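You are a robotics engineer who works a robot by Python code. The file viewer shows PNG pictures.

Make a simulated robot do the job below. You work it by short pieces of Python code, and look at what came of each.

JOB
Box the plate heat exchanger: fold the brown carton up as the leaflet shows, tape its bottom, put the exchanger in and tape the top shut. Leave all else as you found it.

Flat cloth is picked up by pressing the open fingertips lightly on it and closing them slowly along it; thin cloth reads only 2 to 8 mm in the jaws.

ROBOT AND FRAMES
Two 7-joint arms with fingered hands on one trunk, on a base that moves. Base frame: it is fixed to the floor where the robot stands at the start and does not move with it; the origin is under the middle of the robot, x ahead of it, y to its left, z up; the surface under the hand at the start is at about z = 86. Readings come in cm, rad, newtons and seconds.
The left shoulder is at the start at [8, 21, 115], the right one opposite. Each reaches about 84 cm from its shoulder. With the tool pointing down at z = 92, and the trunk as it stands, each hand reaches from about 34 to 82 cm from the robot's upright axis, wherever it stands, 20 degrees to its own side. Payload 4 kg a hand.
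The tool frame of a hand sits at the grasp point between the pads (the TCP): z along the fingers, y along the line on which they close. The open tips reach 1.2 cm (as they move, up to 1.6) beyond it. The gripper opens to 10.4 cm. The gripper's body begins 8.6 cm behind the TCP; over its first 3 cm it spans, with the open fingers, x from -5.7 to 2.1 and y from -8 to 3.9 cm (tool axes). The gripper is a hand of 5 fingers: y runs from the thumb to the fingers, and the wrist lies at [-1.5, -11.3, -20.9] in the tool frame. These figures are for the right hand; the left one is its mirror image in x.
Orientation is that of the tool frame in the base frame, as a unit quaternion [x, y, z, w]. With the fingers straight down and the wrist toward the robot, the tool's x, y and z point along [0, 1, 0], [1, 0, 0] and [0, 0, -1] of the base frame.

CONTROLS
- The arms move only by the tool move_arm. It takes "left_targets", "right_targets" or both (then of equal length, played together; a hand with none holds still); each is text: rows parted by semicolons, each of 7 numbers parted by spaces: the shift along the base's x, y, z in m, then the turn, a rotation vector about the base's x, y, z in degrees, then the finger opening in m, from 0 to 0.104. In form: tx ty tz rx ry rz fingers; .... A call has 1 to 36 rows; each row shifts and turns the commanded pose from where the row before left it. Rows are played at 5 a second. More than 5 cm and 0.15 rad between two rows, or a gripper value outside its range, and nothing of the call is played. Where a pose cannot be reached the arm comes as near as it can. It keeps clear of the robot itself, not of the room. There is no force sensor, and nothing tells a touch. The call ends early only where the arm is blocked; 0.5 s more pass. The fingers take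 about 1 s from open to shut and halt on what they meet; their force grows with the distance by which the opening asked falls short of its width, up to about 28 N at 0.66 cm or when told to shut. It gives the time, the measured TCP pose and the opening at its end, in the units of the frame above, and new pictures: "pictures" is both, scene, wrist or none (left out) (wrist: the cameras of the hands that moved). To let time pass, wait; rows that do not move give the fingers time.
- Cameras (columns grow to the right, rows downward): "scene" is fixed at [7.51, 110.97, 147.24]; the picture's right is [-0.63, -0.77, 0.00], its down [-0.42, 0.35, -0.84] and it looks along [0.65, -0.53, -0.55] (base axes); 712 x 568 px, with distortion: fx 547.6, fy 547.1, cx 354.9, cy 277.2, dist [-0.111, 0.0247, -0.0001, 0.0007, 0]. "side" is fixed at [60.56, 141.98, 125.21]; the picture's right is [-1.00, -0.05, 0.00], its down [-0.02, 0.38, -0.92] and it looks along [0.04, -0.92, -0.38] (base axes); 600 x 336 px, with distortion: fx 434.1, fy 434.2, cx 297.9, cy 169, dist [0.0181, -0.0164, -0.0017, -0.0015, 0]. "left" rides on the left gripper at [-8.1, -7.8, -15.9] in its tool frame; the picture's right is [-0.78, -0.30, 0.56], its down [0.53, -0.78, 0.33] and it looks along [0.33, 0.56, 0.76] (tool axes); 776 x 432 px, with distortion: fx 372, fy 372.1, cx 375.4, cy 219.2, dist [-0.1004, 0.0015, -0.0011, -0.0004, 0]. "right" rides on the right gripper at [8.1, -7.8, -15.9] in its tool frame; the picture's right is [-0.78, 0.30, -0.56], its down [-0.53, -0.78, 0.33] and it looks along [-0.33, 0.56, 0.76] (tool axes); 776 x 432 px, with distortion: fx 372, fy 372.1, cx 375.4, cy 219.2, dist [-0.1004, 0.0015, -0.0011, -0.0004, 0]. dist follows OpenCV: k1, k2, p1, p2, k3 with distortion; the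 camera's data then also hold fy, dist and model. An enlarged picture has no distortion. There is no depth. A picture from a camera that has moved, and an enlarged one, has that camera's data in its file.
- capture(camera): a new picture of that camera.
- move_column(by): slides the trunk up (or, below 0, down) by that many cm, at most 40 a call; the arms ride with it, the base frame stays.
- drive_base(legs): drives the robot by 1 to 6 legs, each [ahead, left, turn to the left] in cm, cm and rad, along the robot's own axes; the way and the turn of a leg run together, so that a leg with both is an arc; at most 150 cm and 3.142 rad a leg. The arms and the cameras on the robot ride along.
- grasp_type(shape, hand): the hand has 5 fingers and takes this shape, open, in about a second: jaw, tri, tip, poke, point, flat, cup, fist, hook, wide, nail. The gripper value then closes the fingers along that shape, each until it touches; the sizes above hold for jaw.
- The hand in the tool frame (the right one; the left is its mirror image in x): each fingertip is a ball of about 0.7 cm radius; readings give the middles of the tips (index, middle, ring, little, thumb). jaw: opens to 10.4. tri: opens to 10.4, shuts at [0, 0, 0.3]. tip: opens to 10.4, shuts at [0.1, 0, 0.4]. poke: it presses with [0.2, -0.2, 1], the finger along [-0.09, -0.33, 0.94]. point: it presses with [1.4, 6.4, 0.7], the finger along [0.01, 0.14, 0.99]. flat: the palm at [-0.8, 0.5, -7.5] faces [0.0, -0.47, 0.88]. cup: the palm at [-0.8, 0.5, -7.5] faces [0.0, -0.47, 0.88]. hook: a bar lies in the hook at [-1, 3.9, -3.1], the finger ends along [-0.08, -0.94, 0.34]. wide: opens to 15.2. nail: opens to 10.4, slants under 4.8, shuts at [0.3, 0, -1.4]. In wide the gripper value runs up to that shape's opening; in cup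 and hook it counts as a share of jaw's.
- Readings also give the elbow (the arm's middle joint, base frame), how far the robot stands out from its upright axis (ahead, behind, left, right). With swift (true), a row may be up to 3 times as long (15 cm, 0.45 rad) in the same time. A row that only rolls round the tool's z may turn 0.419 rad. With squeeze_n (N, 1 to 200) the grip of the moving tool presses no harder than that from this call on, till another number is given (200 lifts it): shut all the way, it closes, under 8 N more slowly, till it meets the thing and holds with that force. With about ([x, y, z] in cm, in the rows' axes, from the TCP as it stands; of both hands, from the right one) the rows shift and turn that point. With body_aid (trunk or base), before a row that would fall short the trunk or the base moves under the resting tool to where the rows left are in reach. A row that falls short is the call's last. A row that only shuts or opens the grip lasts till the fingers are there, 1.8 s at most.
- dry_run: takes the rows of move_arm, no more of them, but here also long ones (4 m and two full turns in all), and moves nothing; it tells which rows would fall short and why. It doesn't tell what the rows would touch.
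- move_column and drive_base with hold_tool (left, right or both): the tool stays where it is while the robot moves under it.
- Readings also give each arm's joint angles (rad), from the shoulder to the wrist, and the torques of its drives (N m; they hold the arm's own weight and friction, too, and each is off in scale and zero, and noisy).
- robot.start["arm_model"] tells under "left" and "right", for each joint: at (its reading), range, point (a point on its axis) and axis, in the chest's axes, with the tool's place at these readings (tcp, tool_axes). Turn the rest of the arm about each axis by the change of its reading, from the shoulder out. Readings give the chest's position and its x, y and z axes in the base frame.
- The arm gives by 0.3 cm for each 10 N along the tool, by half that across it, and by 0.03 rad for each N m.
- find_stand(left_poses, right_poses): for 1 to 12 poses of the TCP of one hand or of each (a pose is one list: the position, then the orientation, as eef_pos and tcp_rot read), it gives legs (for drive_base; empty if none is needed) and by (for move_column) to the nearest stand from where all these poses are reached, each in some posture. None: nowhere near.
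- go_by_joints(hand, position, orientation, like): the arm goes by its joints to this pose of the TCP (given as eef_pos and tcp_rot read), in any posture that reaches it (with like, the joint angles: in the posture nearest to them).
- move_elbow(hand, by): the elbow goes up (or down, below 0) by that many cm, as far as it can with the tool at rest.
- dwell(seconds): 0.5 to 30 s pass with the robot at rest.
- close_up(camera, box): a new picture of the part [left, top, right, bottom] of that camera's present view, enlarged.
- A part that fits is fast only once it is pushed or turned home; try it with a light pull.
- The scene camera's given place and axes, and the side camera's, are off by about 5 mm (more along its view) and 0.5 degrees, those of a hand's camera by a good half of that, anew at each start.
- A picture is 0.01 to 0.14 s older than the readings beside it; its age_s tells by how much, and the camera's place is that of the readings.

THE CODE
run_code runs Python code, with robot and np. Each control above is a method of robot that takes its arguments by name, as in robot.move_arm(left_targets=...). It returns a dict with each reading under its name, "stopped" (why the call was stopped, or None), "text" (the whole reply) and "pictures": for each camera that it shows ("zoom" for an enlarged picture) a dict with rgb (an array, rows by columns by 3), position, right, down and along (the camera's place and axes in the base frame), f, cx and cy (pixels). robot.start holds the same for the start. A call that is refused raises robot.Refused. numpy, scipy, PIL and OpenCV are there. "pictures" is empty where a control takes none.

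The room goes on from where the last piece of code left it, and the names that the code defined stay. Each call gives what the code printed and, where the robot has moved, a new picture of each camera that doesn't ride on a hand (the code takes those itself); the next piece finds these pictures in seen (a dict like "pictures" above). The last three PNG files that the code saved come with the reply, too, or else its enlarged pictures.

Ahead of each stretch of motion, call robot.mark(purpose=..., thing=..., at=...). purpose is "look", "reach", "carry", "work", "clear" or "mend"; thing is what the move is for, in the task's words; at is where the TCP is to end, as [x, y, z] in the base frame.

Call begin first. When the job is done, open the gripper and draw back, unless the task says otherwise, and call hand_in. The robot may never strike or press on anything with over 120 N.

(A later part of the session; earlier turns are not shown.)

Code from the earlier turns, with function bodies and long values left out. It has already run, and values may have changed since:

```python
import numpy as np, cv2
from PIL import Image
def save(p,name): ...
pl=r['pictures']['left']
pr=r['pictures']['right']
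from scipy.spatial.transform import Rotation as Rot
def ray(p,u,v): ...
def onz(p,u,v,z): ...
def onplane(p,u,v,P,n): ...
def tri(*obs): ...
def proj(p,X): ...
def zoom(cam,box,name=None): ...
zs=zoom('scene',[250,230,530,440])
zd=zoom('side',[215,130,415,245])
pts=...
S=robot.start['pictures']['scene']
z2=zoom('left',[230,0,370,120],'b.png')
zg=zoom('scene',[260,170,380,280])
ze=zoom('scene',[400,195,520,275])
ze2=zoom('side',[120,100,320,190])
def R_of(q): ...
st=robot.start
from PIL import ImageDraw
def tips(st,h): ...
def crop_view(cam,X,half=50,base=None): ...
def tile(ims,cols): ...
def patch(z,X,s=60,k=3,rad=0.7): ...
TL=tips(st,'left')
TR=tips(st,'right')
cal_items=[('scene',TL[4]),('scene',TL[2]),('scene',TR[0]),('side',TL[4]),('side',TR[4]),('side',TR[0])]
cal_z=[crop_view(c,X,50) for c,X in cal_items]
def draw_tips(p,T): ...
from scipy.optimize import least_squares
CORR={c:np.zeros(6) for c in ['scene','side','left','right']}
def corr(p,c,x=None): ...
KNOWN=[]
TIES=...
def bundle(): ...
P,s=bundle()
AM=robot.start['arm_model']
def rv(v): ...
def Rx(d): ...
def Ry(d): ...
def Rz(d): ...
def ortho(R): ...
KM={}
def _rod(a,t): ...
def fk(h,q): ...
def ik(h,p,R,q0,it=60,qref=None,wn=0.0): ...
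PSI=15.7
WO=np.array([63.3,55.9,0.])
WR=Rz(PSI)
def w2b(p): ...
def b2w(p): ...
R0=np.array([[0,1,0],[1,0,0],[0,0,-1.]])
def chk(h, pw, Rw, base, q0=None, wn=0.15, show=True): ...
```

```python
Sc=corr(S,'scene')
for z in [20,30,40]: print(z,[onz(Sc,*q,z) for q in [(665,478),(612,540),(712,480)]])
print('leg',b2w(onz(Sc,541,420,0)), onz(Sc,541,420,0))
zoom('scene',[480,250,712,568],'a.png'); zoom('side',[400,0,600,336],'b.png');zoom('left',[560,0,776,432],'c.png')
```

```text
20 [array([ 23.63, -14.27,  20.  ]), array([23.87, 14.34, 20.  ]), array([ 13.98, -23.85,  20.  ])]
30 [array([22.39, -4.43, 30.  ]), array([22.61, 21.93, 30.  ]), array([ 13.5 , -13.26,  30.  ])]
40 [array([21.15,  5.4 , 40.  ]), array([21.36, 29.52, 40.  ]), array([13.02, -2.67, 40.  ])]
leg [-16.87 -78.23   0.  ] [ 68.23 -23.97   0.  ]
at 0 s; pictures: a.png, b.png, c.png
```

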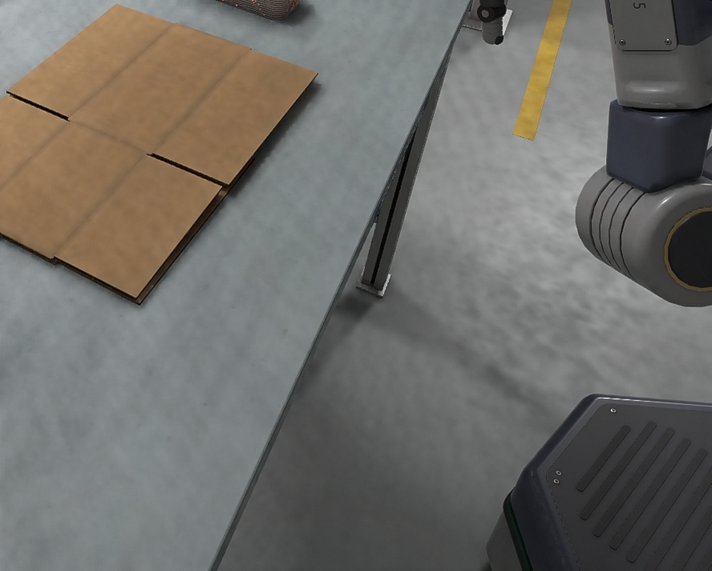

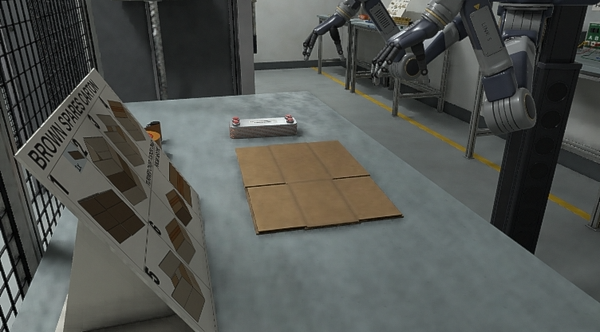

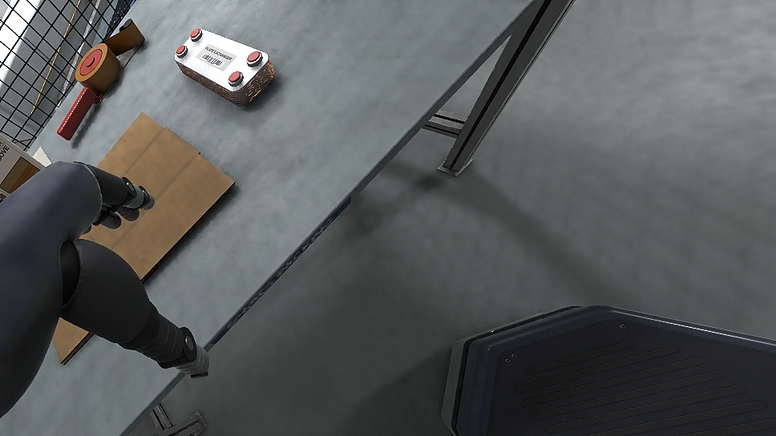

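```python
ST=dict(robot.start); CMD={}; WID={'left':10.4,'right':10.4}
def upd(r):
    for k,v in r.items():
        if k not in('pictures','text'): ST[k]=v
    return r
def meas(h): return b2w(ST[h+'_eef_pos']),WR.T@R_of(ST[h+'_tcp_rot'])
def sync(*hs):
    for h in hs or('left','right'): CMD[h]=meas(h)
def wtips(h): p,R=meas(h); return p+np.array(ST[h+'_fingertips'])@R.T
def basew():
    x,y,t=ST['robot x, y, heading']; p=b2w([x,y,0]); c=b2w(ST['chest position']); return np.array([c[0],c[1],c[2],np.degrees(t)-PSI])
def rep(*hs):
    for h in hs or('left','right'):
        p,R=meas(h); e=''
        if h in CMD: e='dev %s rot %s'%(p-CMD[h][0],np.degrees(Rot.from_matrix(R@CMD[h][1].T).as_rotvec()))
        print(h,p,'w',ST[h+'_width'],e,'\n   q',np.array(ST[h+'_joint angles']),'elbow',b2w(ST[h+'_elbow']),'tq',np.array(ST[h+'_joint torques']))
    print('t',ST['time_s'],'base',basew(),'stopped',ST.get('stopped'))
def mark(purpose,thing,pw): robot.mark(purpose=purpose,thing=thing,at=[float(x) for x in w2b(pw)])
def leg_to(a,b,yaw=0):
    x,y,t=ST['robot x, y, heading']; T=w2b([a,b,0]); dt=np.radians(PSI+yaw)-t
    d=Rz(-np.degrees(t))@np.array([T[0]-x,T[1]-y,0]); return d[0],d[1],dt
dx,dy,dt=leg_to(-54,4)
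# a leg with a turn is an arc: undo that
hh=dt/2; k=hh/np.sin(hh); v=Rz(-np.degrees(hh))@np.array([dx,dy,0])*k
print(dx,dy,dt,v)
mark('reach','brown carton',[0,-21,100])
upd(robot.move_column(by=12))
r=upd(robot.drive_base(legs=[[float(v[0]),float(v[1]),float(dt)]])); print(r['text'])
sync(); rep()
```

```text
10.081886939004086 45.188597040608734 0.27601669256310973 [16.25 43.51  0.  ]
time_s: 5.0
left_eef_pos: [39.3, 93.24, 117.05]
left_tcp_rot: [0.603, 0.797, 0.0, 0.0]
left_width: 10.39
left_shape: jaw
left_fingertips: [[-0.55, 5.8, 0.23], [1.09, 5.91, 0.37], [2.76, 6.02, 0.01], [4.3, 5.76, -1.98], [0.03, -5.92, 0.24]]
left_joint angles: [1.159, 1.073, -0.497, 1.902, 1.012, -2.018, 0.087]
left_joint torques: [0.53, 9.22, 2.63, 1.36, -0.23, 1.29, -0.03]
left_elbow: [14.56, 92.02, 111.26]
right_eef_pos: [68.38, 56.85, 115.52]
right_tcp_rot: [0.603, 0.798, 0.0, 0.0]
right_width: 10.36
right_shape: jaw
right_fingertips: [[0.63, 5.81, 0.3], [-1.09, 5.85, 0.43], [-2.75, 5.87, 0.03], [-4.32, 5.67, -1.93], [-0.01, -5.91, 0.23]]
right_joint angles: [-0.452, 1.107, 0.119, 1.368, -0.335, -1.834, 0.171]
right_joint torques: [-0.99, 15.09, -0.42, 4.54, -0.12, 0.97, 0.07]
right_elbow: [42.69, 43.73, 111.81]
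trunk travel left (down, up): [-64.5, 19.5]
robot x, y, heading: [10.22, 44.44, 0.276]
stands out: [67.1, 27.0, 51.7, 29.6]
chest position: [10.43, 44.23, 127.09]
chest axes: [[0.9618, 0.2736, -0.0021], [-0.2736, 0.9619, 0.0], [0.002, 0.0006, 1.0]]
left [-13.    42.44 117.05] w 10.39 dev [0. 0. 0.] rot [0. 0. 0.] 
   q [ 1.16  1.07 -0.5   1.9   1.01 -2.02  0.09] elbow [-37.15  47.96 111.26] tq [ 0.53  9.22  2.63  1.36 -0.23  1.29 -0.03]
right [  5.15  -0.46 115.52] w 10.36 dev [0. 0. 0.] rot [0. 0. 0.] 
   q [-0.45  1.11  0.12  1.37 -0.34 -1.83  0.17] elbow [-23.13  -6.14 111.81] tq [-0.99 15.09 -0.42  4.54 -0.12  0.97  0.07]
t 5.0 base [-54.06   3.07 127.09   0.11] stopped None
at 5 s; pictures: scene, side
```

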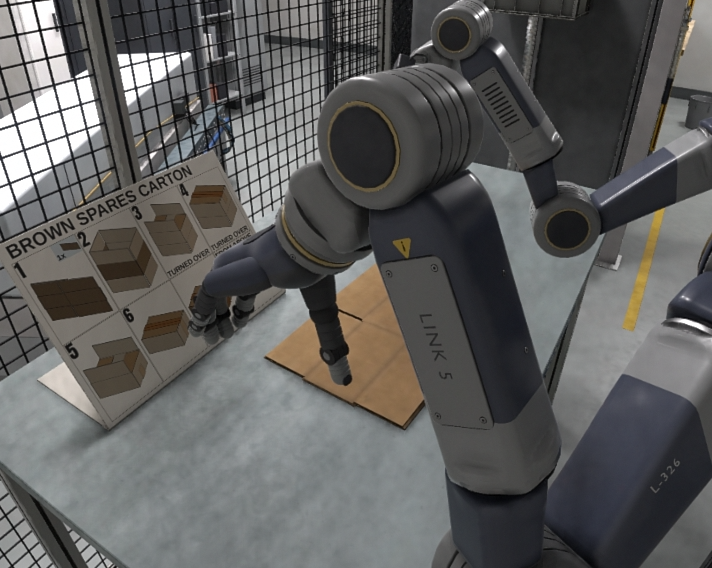

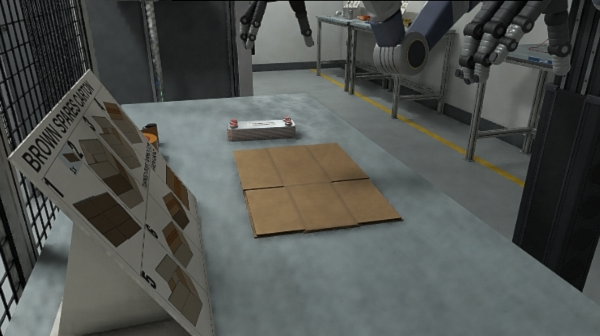

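```python
def cap(cam,name=None):
    p=robot.capture(camera=cam)['pictures'][cam]
    if name: save(p,name)
    return p
pl2=cap('left');pr2=cap('right')
tile([Image.fromarray(pl2['rgb']),Image.fromarray(pr2['rgb'])],1).save('a.png')
print(proj(pr2,[[104.9,33,91.4],[93.4,59.9,90]]))
```

```text
[[490.92 258.23]
 [346.7  182.37]]
at 5 s; pictures: a.png
```

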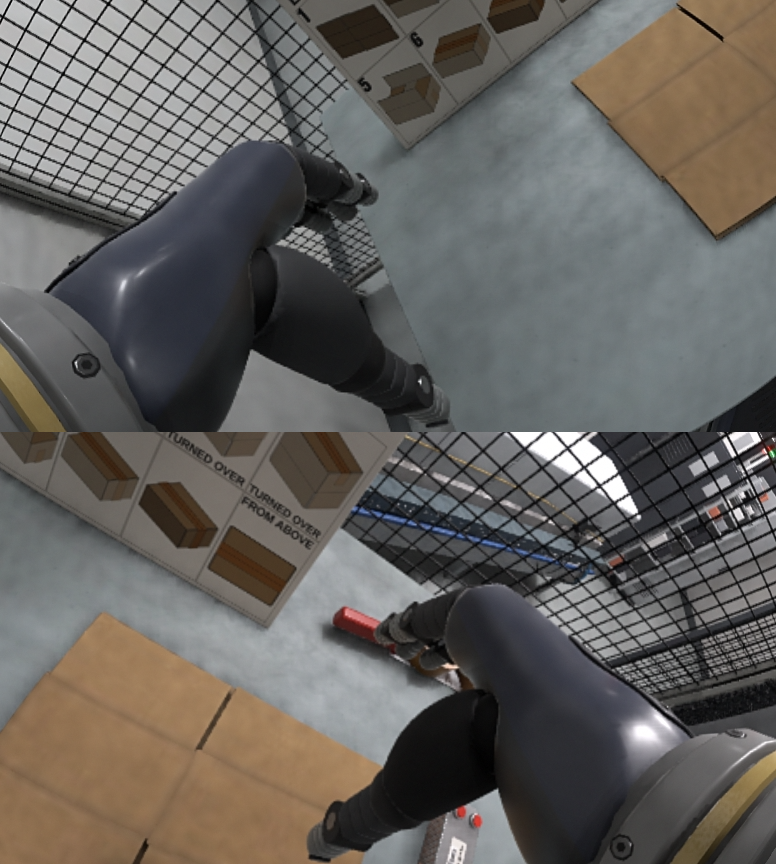

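```python
zl=zoom('right',[40,0,360,200],'a.png')
zl2=zoom('left',[560,0,776,250],'b.png')
zr2=zoom('right',[0,165,300,432],'c.png')
```

```text
at 5 s; pictures: a.png, b.png, c.png
```

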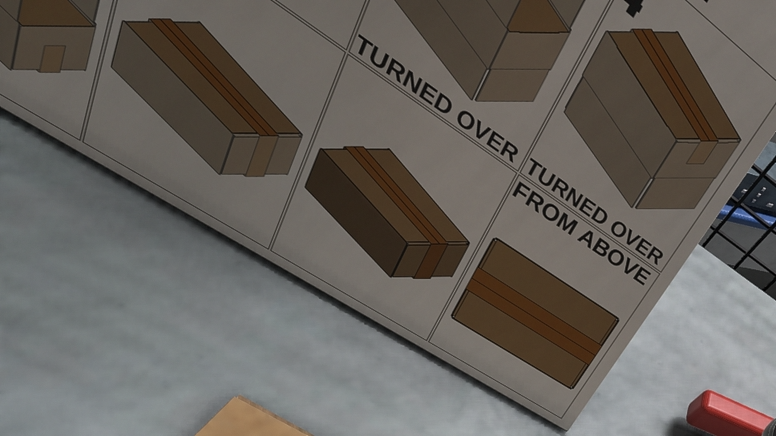

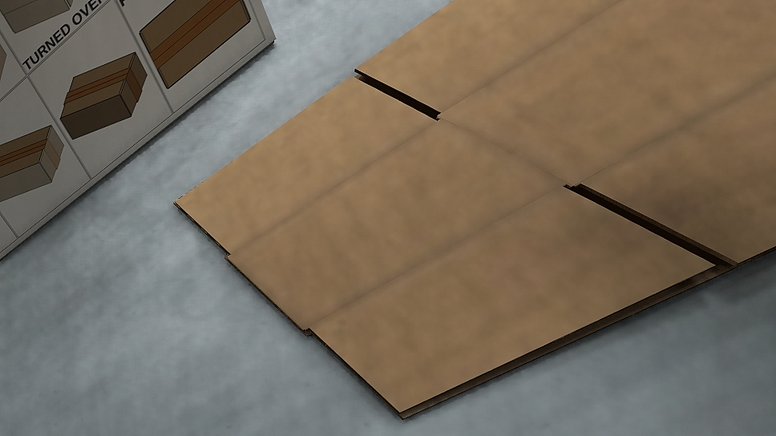

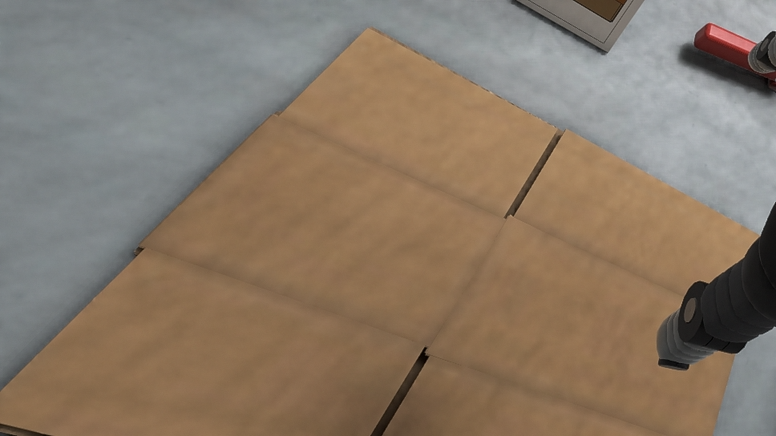

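```python
TIES[2].append(('left',zl2,403,418)); TIES[3].append(('left',zl2,400,411)); TIES[5]+= [('left',zl2,177,202),('right',zr2,368,28)]
TIES[8]+=[('left',zl2,355,69),('right',zr2,566,130)]; TIES[9].append(('left',zl2,738,264))
TIES.append([('left',zl2,275,41),('right',zr2,606,52),('right',zl,567,429),('scene',zs,93,174)])
P,s=bundle()
print(CORR,np.abs(s.fun).max(),s.cost)
for k,X in zip(list(pts)+['roller','hub','plate','p1','p2','p3','p4','leaf'],P): print(k,b2w(X))
mark('reach','brown carton',[0,30,95])
r=upd(robot.grasp_type(shape='flat',hand='left')); print(r['left_fingertips'],r['left_width'])
zoom('side',[420,0,600,110],'a.png'); zoom('scene',[130,130,400,400],'b.png'); cap('left','c.png')
```

```text
{'scene': array([-0.24, -0.23,  0.32,  0.08, -0.06,  0.15]), 'side': array([-0.01,  0.01, -0.02, -0.07, -0.23, -0.13]), 'left': array([-0.22,  0.14,  0.3 , -0.03, -0.28,  0.09]), 'right': array([ 0.27, -0.13,  0.11, -0.11,  0.04,  0.23])} 1.2679799306340984 12.591352222921856
far-right(x+,y-) [ 13.64 -20.08  87.42]
near-right [-13.54 -19.97  87.31]
near-left bot [-13.55  20.12  86.05]
near-left top [-13.21  20.13  86.65]
far-left bot [13.71 20.16 86.05]
far-left top [13.35 20.09 86.73]
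slot far [ 5.08  3.42 87.21]
slot near [-4.85  3.63 87.33]
slot far edge [13.76  3.14 87.27]
slot near edge [-13.6    3.05  87.15]
wall left far [ 4.98 20.74 86.68]
wall left near [-4.8  20.29 86.31]
wall right far [  5.25 -20.4   87.33]
wall right near [ -5.08 -20.27  87.39]
roller [ 33.84 -33.29  91.6 ]
hub [ 37.07 -21.45  91.78]
plate [ 31.21 -15.15  86.38]
p1 [ 12.21 -32.45  90.54]
p2 [ 11.99 -35.9   90.59]
p3 [ -2.96 -31.59  90.52]
p4 [ -3.13 -35.16  90.52]
leaf [23.29  3.53 86.39]
[[-1.14, 9.45, -2.16], [1.14, 10.33, -1.61], [3.15, 9.4, -1.92], [5.42, 7.02, -2.99], [-4.8, 5.24, -4.48]] 0.01
at 6 s; pictures: scene, side, a.png, b.png, c.png
```

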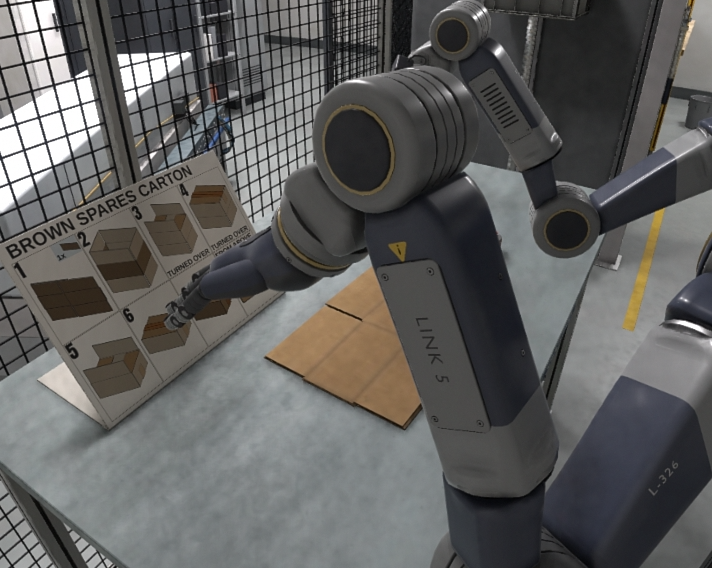

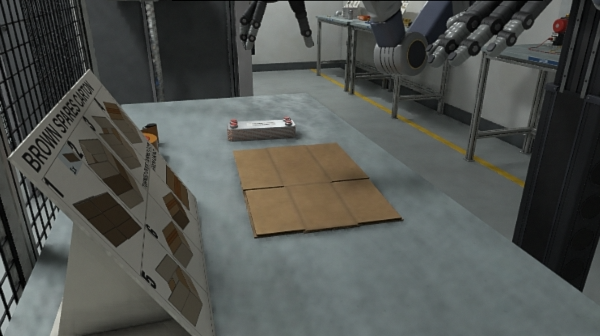

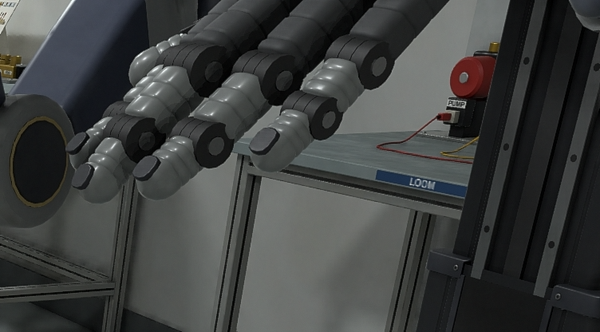

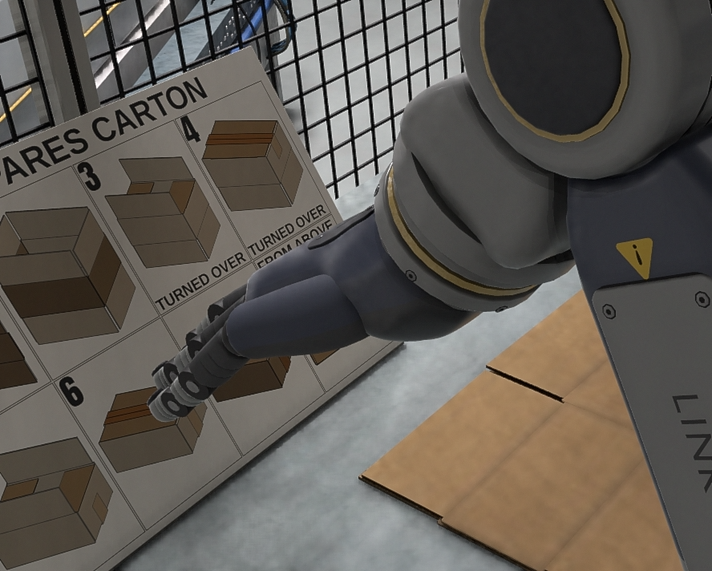

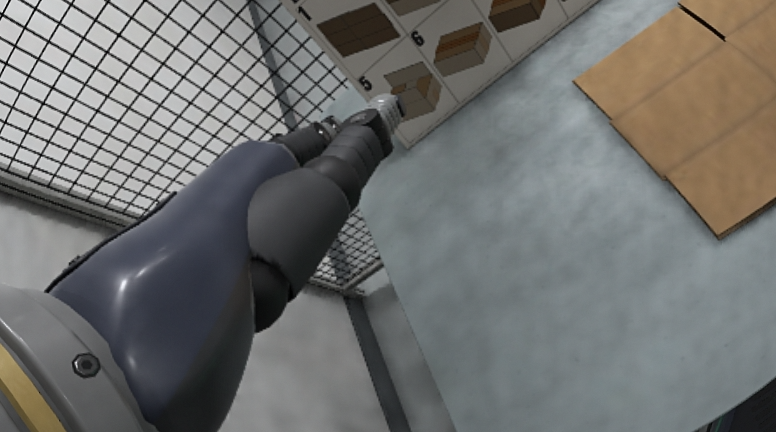

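```python
from scipy.spatial.transform import Slerp
def unit(v): v=np.array(v,float); return v/np.linalg.norm(v)
FT=unit([0,.88,.47]);NT=unit([0,-.47,.88]);HT=np.c_[[1,0,0],FT,NT]
def flatR(f,n):
    n=unit(n);f=unit(np.array(f,float)-np.dot(f,n)*n); return np.c_[np.cross(f,n),f,n]@HT.T
FLAT={'left':np.array(ST['left_fingertips'])}; FLAT['right']=FLAT['left']*[-1,1,1]
def ang(Ra,Rb): return np.degrees(np.linalg.norm(Rot.from_matrix(Rb@Ra.T).as_rotvec()))
def at(pt,R,off=(0,0,0),w=None): return (np.array(pt,float)-R@np.array(off,float),R,w)
def seg(A,B,n,off=(0,0,0),ease=False):
    # n poses from A (excl.) to B, the point 'off' of the tool on a straight line
    off=np.array(off,float);a=A[0]+A[1]@off;b=B[0]+B[1]@off; r=Rot.from_matrix(B[1]@A[1].T).as_rotvec();out=[]
    for i in range(1,n+1):
        t=i/n
        if ease: t=0.5*t+0.5*(3*t*t-2*t**3)
        R=Rot.from_rotvec(r*t).as_matrix()@A[1]; w=None
        if B[2] is not None: w=B[2] if A[2] is None else A[2]+(B[2]-A[2])*t
        out.append((a+(b-a)*t-R@off,R,w))
    return out
def nsteps(A,B,v=3,wd=6.5): return max(1,int(np.ceil(max(np.linalg.norm(B[0]-A[0])/v,ang(A[1],B[1])/wd))))
def cur(h): return (CMD[h][0],CMD[h][1],WID[h])
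def route(h,wps,v=3,wd=6.5,off=(0,0,0),smooth=0,start=None):
    A=start or cur(h);out=[]
    for B in wps:
        vv=B[3] if len(B)>3 else v
        B=(np.array(B[0],float),B[1],A[2] if B[2] is None else B[2]); out+=seg(A,B,nsteps(A,B,vv,wd),off);A=B
    for _ in range(smooth):
        full=[start or cur(h)]+out
        out=[((full[i-1][0]+2*full[i][0]+full[i+1][0])/4,Rot.from_matrix(np.array([full[i-1][1],full[i][1],full[i+1][1]])).mean([1,2,1]).as_matrix(),full[i][2]) for i in range(1,len(full)-1)]+[full[-1]]
    return out
def resample(h,ps,n,start=None):
    full=[start or cur(h)]+ps;m=len(ps);out=[]
    for i in range(1,n+1):
        s=i*m/n;k=min(int(s),m-1);t=s-k;A,B=full[k],full[k+1]
        R=Rot.from_rotvec(t*Rot.from_matrix(B[1]@A[1].T).as_rotvec()).as_matrix()@A[1]
        w=B[2] if (A[2] is None or B[2] is None) else A[2]+(B[2]-A[2])*t
        out.append((A[0]+(B[0]-A[0])*t,R,w))
    return out
def rows(h,ps,start=None):
    p,R,w=start or cur(h);out=[]
    for q in ps:
        d=WR@(q[0]-p)/100; r=WR@np.degrees(Rot.from_matrix(q[1]@R.T).as_rotvec()); w=w if q[2] is None else q[2]
        out.append('%.5f %.5f %.5f %.4f %.4f %.4f %.4f'%(*d,*r,max(0,w)/100));p,R=q[0],q[1]
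    return '; '.join(out),w
def go(left=None,right=None,**kw):
    P_={h:p for h,p in(('left',left),('right',right)) if p}
    n=max(len(p) for p in P_.values())
    P_={h:(p if len(p)==n else resample(h,p,n)) for h,p in P_.items()}
    for h,p in P_.items():
        f=[cur(h)]+p
        assert all(np.linalg.norm(b[0]-a[0])<4.95 and ang(a[1],b[1])<8.55 for a,b in zip(f,f[1:])),'step too long '+h
    k=int(np.ceil(n/36));m=int(np.ceil(n/k))
    for i in range(0,n,m):
        args={};ws={}
        for h,p in P_.items(): args[h+'_targets'],ws[h]=rows(h,p[i:i+m])
        r=upd(robot.move_arm(**args,**kw))
        for h,p in P_.items(): CMD[h]=p[i:i+m][-1][:2];WID[h]=ws[h]
        if r['stopped']:
            print('STOPPED',r['stopped']); print(r['text']); sync(*P_); raise RuntimeError('stopped')
    return r
def dry(left=None,right=None):
    args={}
    for h,p in(('left',left),('right',right)):
        if p:
            if len(p)>36: p=[p[int(round(i))] for i in np.linspace(0,len(p)-1,36)]
            print(h,robot.dry_run(**{h+'_targets':rows(h,p)[0]})['text'])
def sim(h,ps,base=None,q=None,every=4,wn=.05):
    base=basew() if base is None else base; q=np.array(ST[h+'_joint angles']) if q is None else q; m=KM[h];out=[]
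    for i,p in enumerate(ps):
        Rb=Rz(base[3]);c=np.array(base[:3],float)
        q,ep,er,Pp=ik(h,Rb.T@(p[0]-c),Rb.T@p[1],q,it=14,wn=wn); Pw=Pp@Rb.T+c; out.append((q,ep,er,Pw))
        if every and (i%every==0 or i==len(ps)-1): print(h,i,'q',q,'err %.1f %.1f'%(ep,er),'elb',Pw[3].round(0),'wr',Pw[5].round(0))
    return out
TZ=86.0
# left stop: index and middle tips level, along the fold
tl=FLAT['left']; e1=unit(tl[1]-tl[0]); f1=unit(FT-(FT@e1)*e1); sl=np.radians(42)
fw=np.array([0,-np.cos(sl),-np.sin(sl)]); ew=np.array([1.,0,0])
RLs=np.c_[ew,fw,np.cross(ew,fw)]@np.c_[e1,f1,np.cross(e1,f1)].T; offL=(tl[0]+tl[1])/2
Ls=at([0,21.3,TZ+.72],RLs,offL); print(Ls[0]+tl@RLs.T, 'cam',Ls[0]+RLs@[-8.1,-7.8,-15.9])
RRs=flatR([np.cos(np.radians(65)),0,-np.sin(np.radians(65))],[0,1,0]); tr=FLAT['right']; offR=(tr[1]+tr[2])/2
Rs=at([0,-21.2,TZ+.75],RRs,offR); print(Rs[0]+tr@RRs.T,'cam',Rs[0]+RRs@[8.1,-7.8,-15.9])
pL=route('left',[at([0,24,91],RLs,offL)],off=offL); pR=route('right',[at([0,-23,92],RRs,offR)],off=offR)
def arc(th,r=16.7): t=np.radians(th); return [0,-3.35-r*np.cos(t)-.7,86.3+r*np.sin(t)-.45]
sim('left',pL+[Ls]); sim('right',pR+[at(arc(t),RRs,offR) for t in range(3,125,6)]); dry(pL+[Ls],pR+[at(arc(t),RRs,offR) for t in range(3,125,10)])
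```

```text
[[-1.25 21.3  86.72]
 [ 1.25 21.3  86.72]
 [ 2.69 22.64 87.79]
 [ 3.68 25.17 89.93]
 [-6.57 23.46 88.6 ]] cam [-16.66  31.28 100.78]
[[  2.74 -21.35  88.64]
 [  1.12 -21.28  86.74]
 [ -1.12 -21.12  86.76]
 [ -4.27 -20.94  88.16]
 [  4.03 -21.42  94.54]] cam [ -0.11 -25.35 111.24]
left 0 q [ 1.22  1.02 -0.6   1.92  1.04 -1.93 -0.01] err 0.0 0.0 elb [-39.  48. 110.] wr [-24.  44. 136.]
left 4 q [ 1.32  0.86 -0.9   1.87  1.04 -1.66 -0.46] err 0.0 0.0 elb [-43.  46. 107.] wr [-21.  43. 127.]
left 8 q [ 1.27  0.8  -1.11  1.7   1.03 -1.46 -0.9 ] err 0.0 0.0 elb [-42.  45. 106.] wr [-15.  41. 119.]
left 12 q [ 1.1   0.72 -1.27  1.46  0.96 -1.22 -1.2 ] err 0.0 0.0 elb [-39.  42. 104.] wr [-10.  36. 109.]
right 0 q [-0.47  1.07  0.18  1.4  -0.35 -1.85  0.23] err 0.0 0.0 elb [-24.  -6. 111.] wr [ -6.  -3. 136.]
right 4 q [-0.53  0.97  0.45  1.54 -0.37 -1.9   0.45] err 0.0 0.0 elb [-26.  -5. 109.] wr [ -7.  -9. 132.]
right 8 q [-0.57  0.9   0.77  1.64 -0.33 -1.91  0.6 ] err 0.0 0.0 elb [-28.  -4. 107.] wr [ -8. -16. 127.]
right 12 q [-0.53  0.89  1.1   1.66 -0.28 -1.92  0.7 ] err 0.0 0.0 elb [-28.  -5. 107.] wr [-10. -25. 121.]
right 16 q [-0.57  0.84  1.34  1.61 -0.21 -1.81  0.75] err 0.0 0.0 elb [-29.  -4. 107.] wr [-11. -27. 114.]
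right 20 q [-0.62  0.98  1.28  1.7  -0.36 -1.92  0.79] err 0.0 0.0 elb [-27.  -2. 110.] wr [-11. -25. 120.]
right 24 q [-0.77  1.16  1.28  1.75 -0.55 -1.92  0.84] err 0.0 0.0 elb [-28.   2. 115.] wr [-11. -20. 125.]
right 28 q [-0.96  1.31  1.32  1.75 -0.73 -1.8   0.91] err 0.0 0.0 elb [-31.   7. 119.] wr [-11. -14. 128.]
right 32 q [-1.13  1.37  1.38  1.69 -0.8  -1.62  1.04] err 0.0 0.0 elb [-36.  10. 121.] wr [-11.  -7. 127.]
right 35 q [-1.22  1.36  1.43  1.61 -0.8  -1.48  1.13] err 0.0 0.0 elb [-38.  10. 120.] wr [-11.  -2. 125.]
left every row is in reach
left fingertips at the last pose, as now bent (base frame): [[56.4, 76.3, 86.7], [58.7, 76.9, 86.8], [59.8, 78.6, 87.8], [60.0, 81.2, 89.9], [50.6, 76.9, 88.7]]
right every row is in reach
right fingertips at the last pose, as now bent (base frame): [[62.2, 64.8, 103.3], [60.7, 64.4, 102.5], [59.2, 63.6, 101.9], [57.9, 61.6, 102.3], [56.0, 68.7, 112.5]]
at 6 s; pictures: scene, side
```

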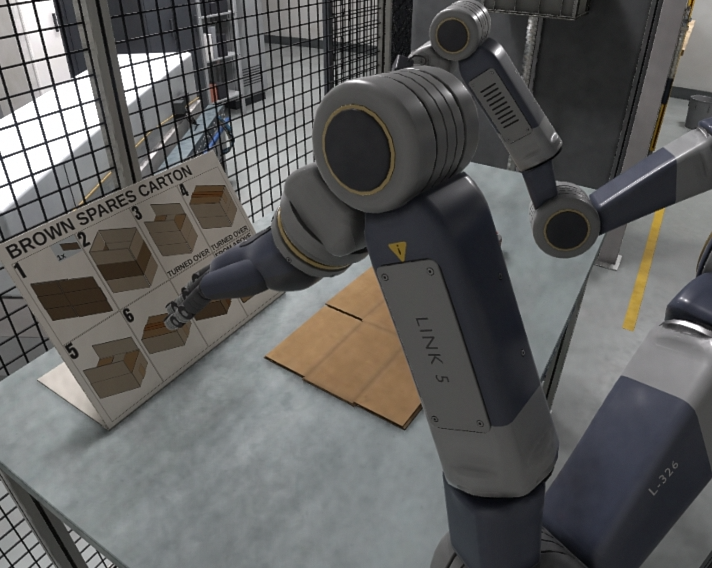

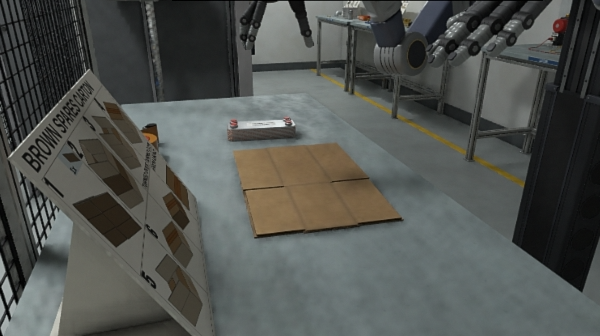

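```python
mark('reach','brown carton',at([0,-21.9,87.5],RRs,offR)[0])
upd(robot.grasp_type(shape='flat',hand='right')); FLAT['right']=np.array(ST['right_fingertips']); print(FLAT['right'])
pL=route('left',[at([0,24,92],RLs,offL),at([0,22.2,87.5],RLs,offL)+(2,)],off=offL,smooth=1); pR=route('right',[at([0,-22.5,92],RRs,offR),at([0,-21.9,87.5],RRs,offR)+(2,)],off=offR,smooth=1)
go(pL,pR); rep(); print(wtips('left'),wtips('right'))
def cw(p,cam):
    # corrected camera, in the work frame
    q=corr(p,cam); q['position']=b2w(q['position'])
    for k in('right','down','along'): q[k]=WR.T@q[k]
    return q
def hands(name='a.png'):
    a=cap('left');b=cap('right'); tile([Image.fromarray(a['rgb']),Image.fromarray(b['rgb'])],1).save(name); return a,b
pl3,pr3=hands()
```

```text
[[ 1.12  9.44 -2.11]
 [-1.1  10.27 -1.59]
 [-3.21  9.53 -2.1 ]
 [-5.32  7.07 -2.94]
 [ 4.74  5.13 -4.47]]
left [-2.68 31.61 87.48] w 0.01 dev [ 0.39 -0.18 -0.15] rot [0.26 0.1  0.13] 
   q [ 1.08  0.7  -1.2   1.47  0.94 -1.28 -1.22] elbow [-39.48  41.74 103.44] tq [0.03 7.71 3.38 4.95 0.62 0.8  0.06]
right [ -1.34 -15.6   95.46] w 0.0 dev [ 0.04  0.1  -0.08] rot [0.03 0.2  0.19] 
   q [-0.41  0.63  1.05  1.58  0.06 -1.82  0.93] elbow [-32.01  -9.33 102.22] tq [-0.24  9.73 -2.05  5.32  0.74  0.18  0.  ]
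t 11.6 base [-54.01   3.15 126.97   0.11] stopped None
[[-0.82 22.06 87.26]
 [ 1.55 21.96 87.21]
 [ 3.07 22.9  88.77]
 [ 4.19 25.3  90.9 ]
 [-5.38 23.95 89.64]] [[  2.67 -21.81  89.34]
 [  1.32 -22.4   87.37]
 [ -1.13 -22.35  87.28]
 [ -4.25 -22.24  88.65]
 [  3.56 -22.36  94.72]]
at 12 s; pictures: scene, side, a.png
```

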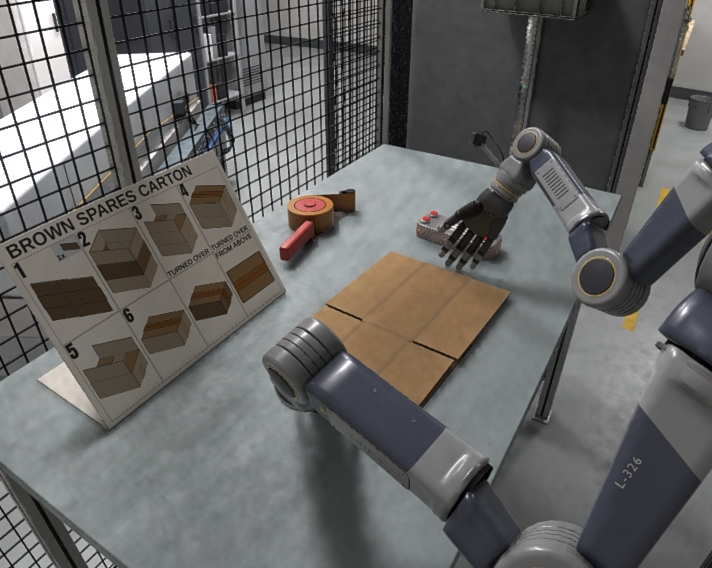

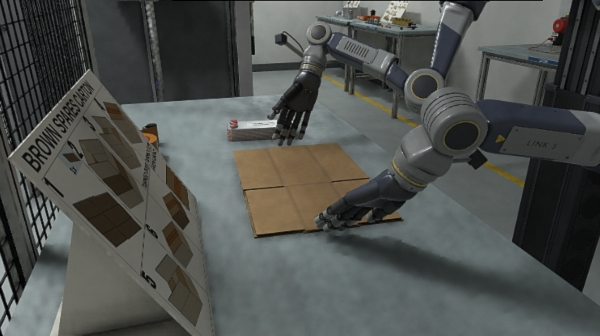

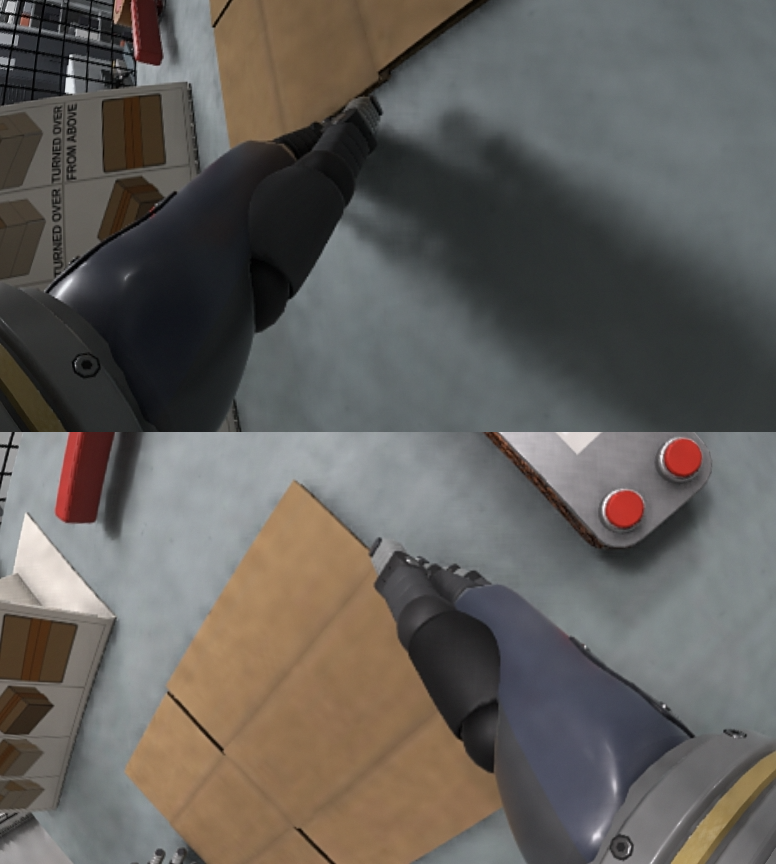

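```python
print(ST['left_fingertips'],ST['right_fingertips'])
za=zoom('side',[280,195,380,251]); zb=zoom('scene',[410,210,510,290]); zc=zoom('right',[40,0,420,330]); zd_=zoom('left',[300,0,500,130])
def over(z,cam,T,rad=.7,gamma=.75):
    q=cw(z,cam); im=Image.fromarray(z['rgb'].astype(np.uint8)).point(lambda x:int(255*(x/255)**gamma)); d=ImageDraw.Draw(im)
    for X in T:
        u,v=proj(q,X)[0]; rr=rad*q['f']/((X-q['position'])@q['along']); d.ellipse([u-rr,v-rr,u+rr,v+rr],outline=(255,0,0))
    return im
over(za,'side',wtips('left')).save('a.png'); over(zb,'scene',wtips('right')).save('b.png')
tile([over(zc,'right',[]),over(zd_,'left',[])],1).save('c.png')
```

```text
[[-1.12, 9.44, -2.11], [0.99, 10.37, -1.57], [3.11, 9.75, -2.43], [5.46, 7.53, -3.5], [-4.01, 5.63, -4.78]] [[1.06, 9.31, -2.09], [-1.0, 10.66, -2.03], [-3.26, 9.8, -2.42], [-5.51, 7.49, -3.52], [4.12, 5.59, -4.7]]
at 12 s; pictures: a.png, b.png, c.png
```

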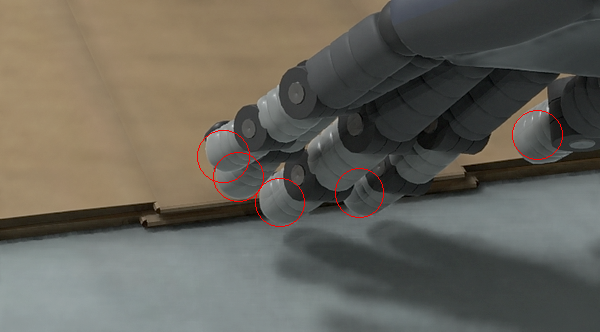

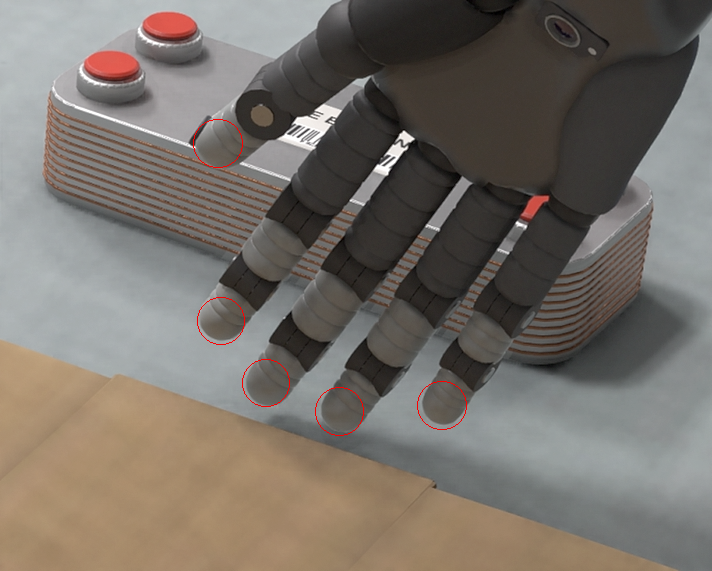

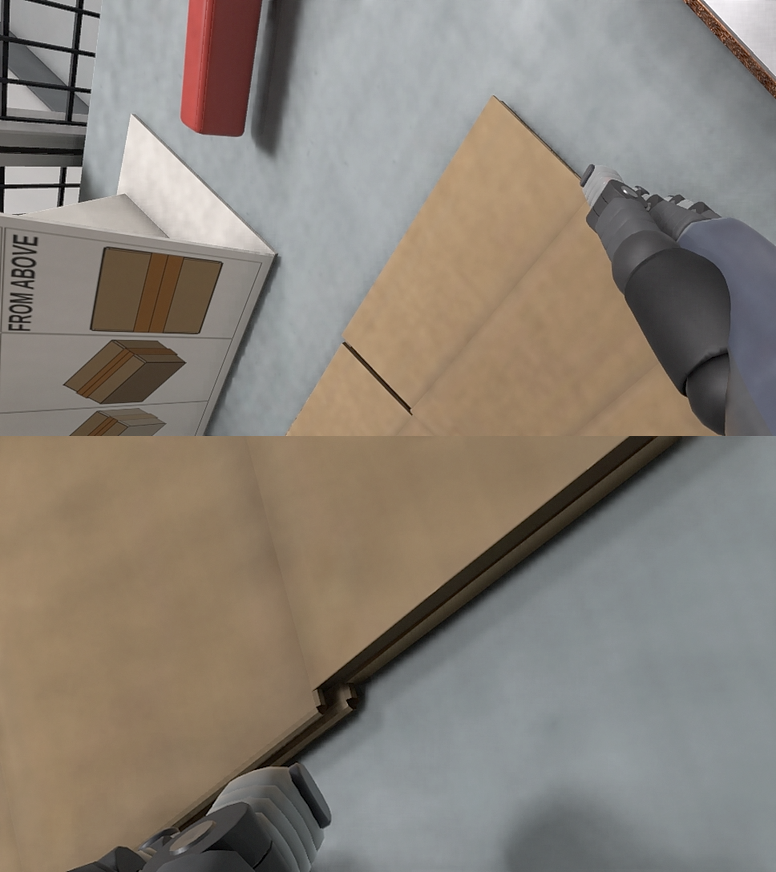

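```python
T=wtips('right')
for X,(u,v) in zip(T,[(221,319),(266,381),(340,410),(442,404),(217,143)]): KNOWN.append(('scene',zb,u,v,w2b(X),.1))
T=wtips('left')
for X,(u,v) in zip(T[[0,1,2,3]],[(357,191),(238,175),(222,152),(280,200)]): pass
TIES[0].append(('right',zc,494,97)); TIES[8].append(('right',zc,345,342)); TIES[-1].append(('right',zc,277,254))
P,s=bundle(); print(CORR,s.cost)
for k,X in zip(list(pts)+['roller','hub','plate','p1','p2','p3','p4','leaf'],P): print(k,b2w(X))
q=cw(zd_,'left'); print('A top',onz(q,316,254,86.65),onz(q,321,268,86.55),'A bot',onz(q,357,268,86.1))
FLAT={h:np.array(ST[h+'_fingertips']) for h in('left','right')}
offL=(FLAT['left'][0]+FLAT['left'][1])/2; offR=(FLAT['right'][1]+FLAT['right'][2])/2
print(offL,offR)
```

```text
{'scene': array([-0.29, -0.26,  0.23,  0.03, -0.04,  0.1 ]), 'side': array([ 0.28,  0.01,  0.1 , -0.06, -0.31, -0.18]), 'left': array([-0.32,  0.19,  0.25, -0.13, -0.3 ,  0.1 ]), 'right': array([ 0.09, -0.13,  0.01, -0.14, -0.02,  0.4 ])} 19.222070809847505
far-right(x+,y-) [ 13.54 -19.87  87.49]
near-right [-13.59 -19.81  87.38]
near-left bot [-13.63  20.28  86.17]
near-left top [-13.29  20.28  86.75]
far-left bot [13.54 20.37 86.18]
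far-left top [13.2  20.3  86.86]
slot far [ 4.96  3.63 87.31]
slot near [-4.94  3.81 87.42]
slot far edge [13.54  3.43 87.43]
slot near edge [-13.67   3.23  87.24]
wall left far [ 4.84 20.94 86.81]
wall left near [-4.9  20.46 86.43]
wall right far [  5.16 -20.21  87.4 ]
wall right near [ -5.15 -20.1   87.46]
roller [ 33.7  -33.03  91.65]
hub [ 36.94 -21.24  91.82]
plate [ 31.09 -14.95  86.43]
p1 [ 12.12 -32.23  90.59]
p2 [ 11.91 -35.68  90.65]
p3 [ -3.02 -31.41  90.59]
p4 [ -3.18 -34.97  90.58]
leaf [23.21  3.71 86.39]
A top [-4.61 20.37 86.65] [-4.58 20.59 86.55] A bot [-5.02 20.73 86.1 ]
[-0.07  9.9  -1.84] [-2.13 10.23 -2.22]
at 12 s; pictures: none, as the robot has not moved
```

```python
TZ=86.1
sync()
def arc(th,r=16.65): t=np.radians(th); return [0,-3.2-r*np.cos(t)-.7,86.42+r*np.sin(t)-.5]
mark('work','brown carton',at(arc(25),RRs,offR)[0])
pL=seg(cur('left'),at([0,21.8,86.83],RLs,offL),2,offL); pL+=seg(pL[-1],at([0,21.35,86.8],RLs,offL),2,offL)
pR=seg(cur('right'),at([0,-21.4,86.85],RRs,offR),2,offR); pR+=seg(pR[-1],at([0,-20.9,86.82],RRs,offR),2,offR)
pR+=[at([0,-20.55,86.82],RRs,offR)]+[at(arc(t),RRs,offR) for t in [4.5,7,10,13,17,21,25]]
pL+=[pL[-1]]*(len(pR)-len(pL))
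go(pL,pR); rep(); print(wtips('left'),wtips('right'))
zoom('scene',[330,190,530,350],'a.png'); hands('b.png');
```

```text
left [-3.19 31.2  87.2 ] w 0.01 dev [-0.17  0.24  0.2 ] rot [-0.31 -0.15  0.14] 
   q [ 1.1   0.68 -1.21  1.49  0.93 -1.27 -1.22] elbow [-39.56  41.04 103.17] tq [0.03 7.95 3.29 5.25 0.69 0.79 0.02]
right [ -1.45 -12.03 101.08] w 0.0 dev [-0.01  0.18 -0.  ] rot [0.03 0.2  0.19] 
   q [-0.49  0.72  0.99  1.7  -0.01 -1.94  1.03] elbow [-30.31  -7.34 103.87] tq [-0.72 10.53 -2.32  4.51  0.73  0.27 -0.08]
t 14.4 base [-54.     3.18 127.     0.11] stopped None
[[-1.25 21.89 86.97]
 [ 1.04 21.23 87.38]
 [ 2.55 22.49 88.6 ]
 [ 3.68 24.83 90.89]
 [-5.9  23.56 89.42]] [[  2.57 -18.34  94.85]
 [  1.13 -18.75  92.98]
 [ -1.19 -18.74  93.03]
 [ -4.39 -19.02  94.23]
 [  3.45 -18.79 100.34]]
at 14 s; pictures: scene, side, a.png, b.png
```

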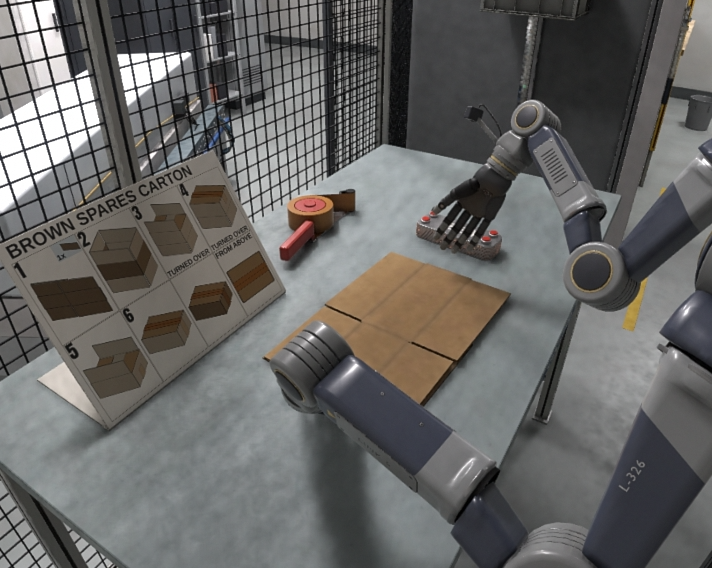

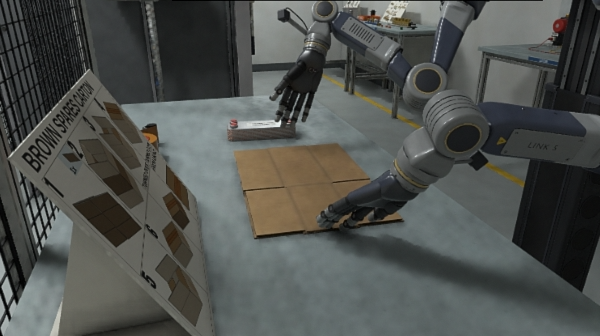

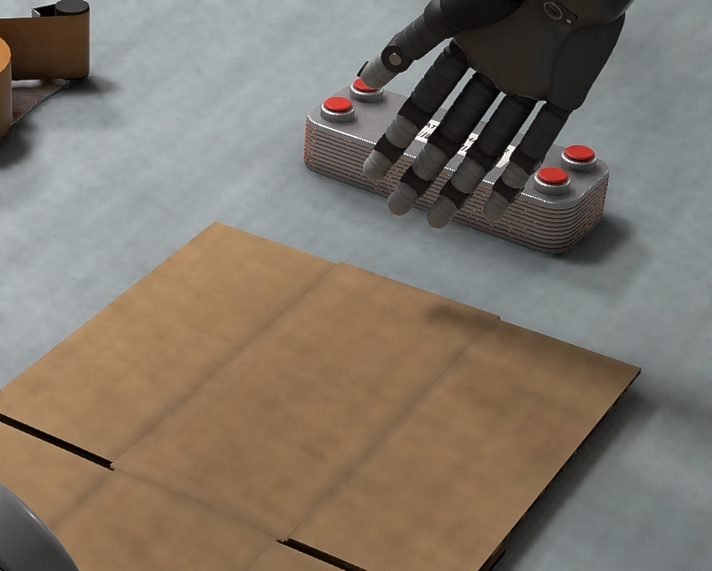

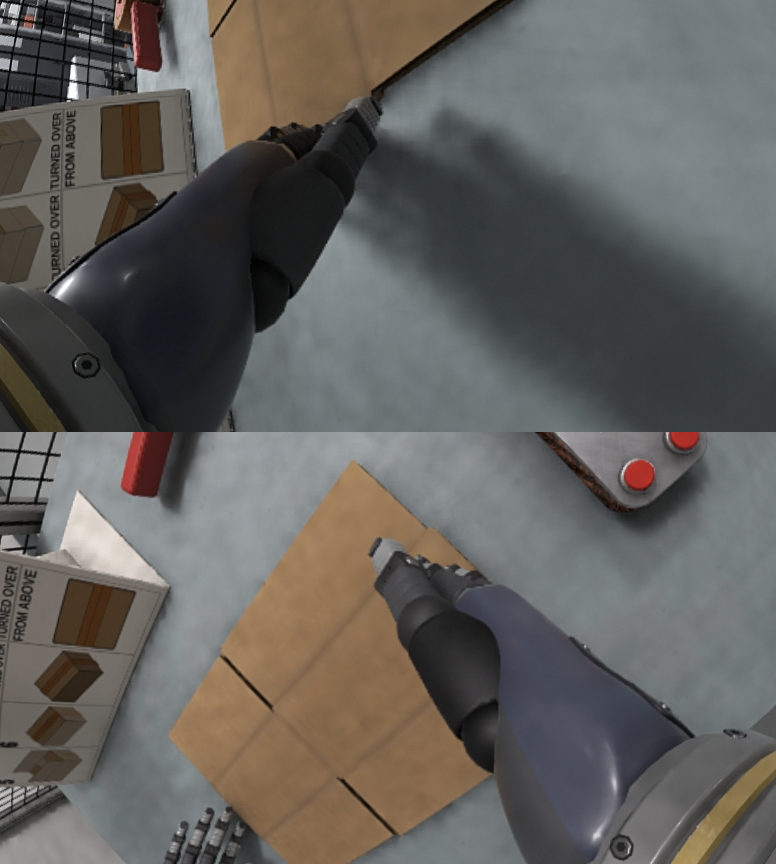

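```python
za=zoom('side',[280,195,380,251]); over(za,'side',wtips('left')).save('a.png')
zb=zoom('right',[140,340,300,432]); over(zb,'right',wtips('left')).save('b.png')
zc=zoom('scene',[330,190,530,350]); q=cw(zc,'scene'); print([onz(q,*u,87.45) for u in [(215,222),(641,367),(340,263),(500,317)]])
zd_=zoom('left',[300,30,440,130],'c.png')
print(ST['left_fingertips'],ST['right_fingertips'])
```

```text
[array([ 13.46, -19.55,  87.45]), array([-13.73, -19.57,  87.45]), array([  4.89, -19.71,  87.45]), array([ -5.33, -19.75,  87.45])]
[[-1.01, 9.26, -1.91], [1.0, 10.6, -1.97], [3.11, 9.75, -2.43], [5.5, 7.58, -3.68], [-4.01, 5.63, -4.78]] [[1.02, 9.45, -2.13], [-1.08, 10.6, -1.97], [-3.16, 9.7, -2.44], [-5.56, 7.68, -3.82], [4.12, 5.59, -4.7]]
at 14 s; pictures: a.png, b.png, c.png
```

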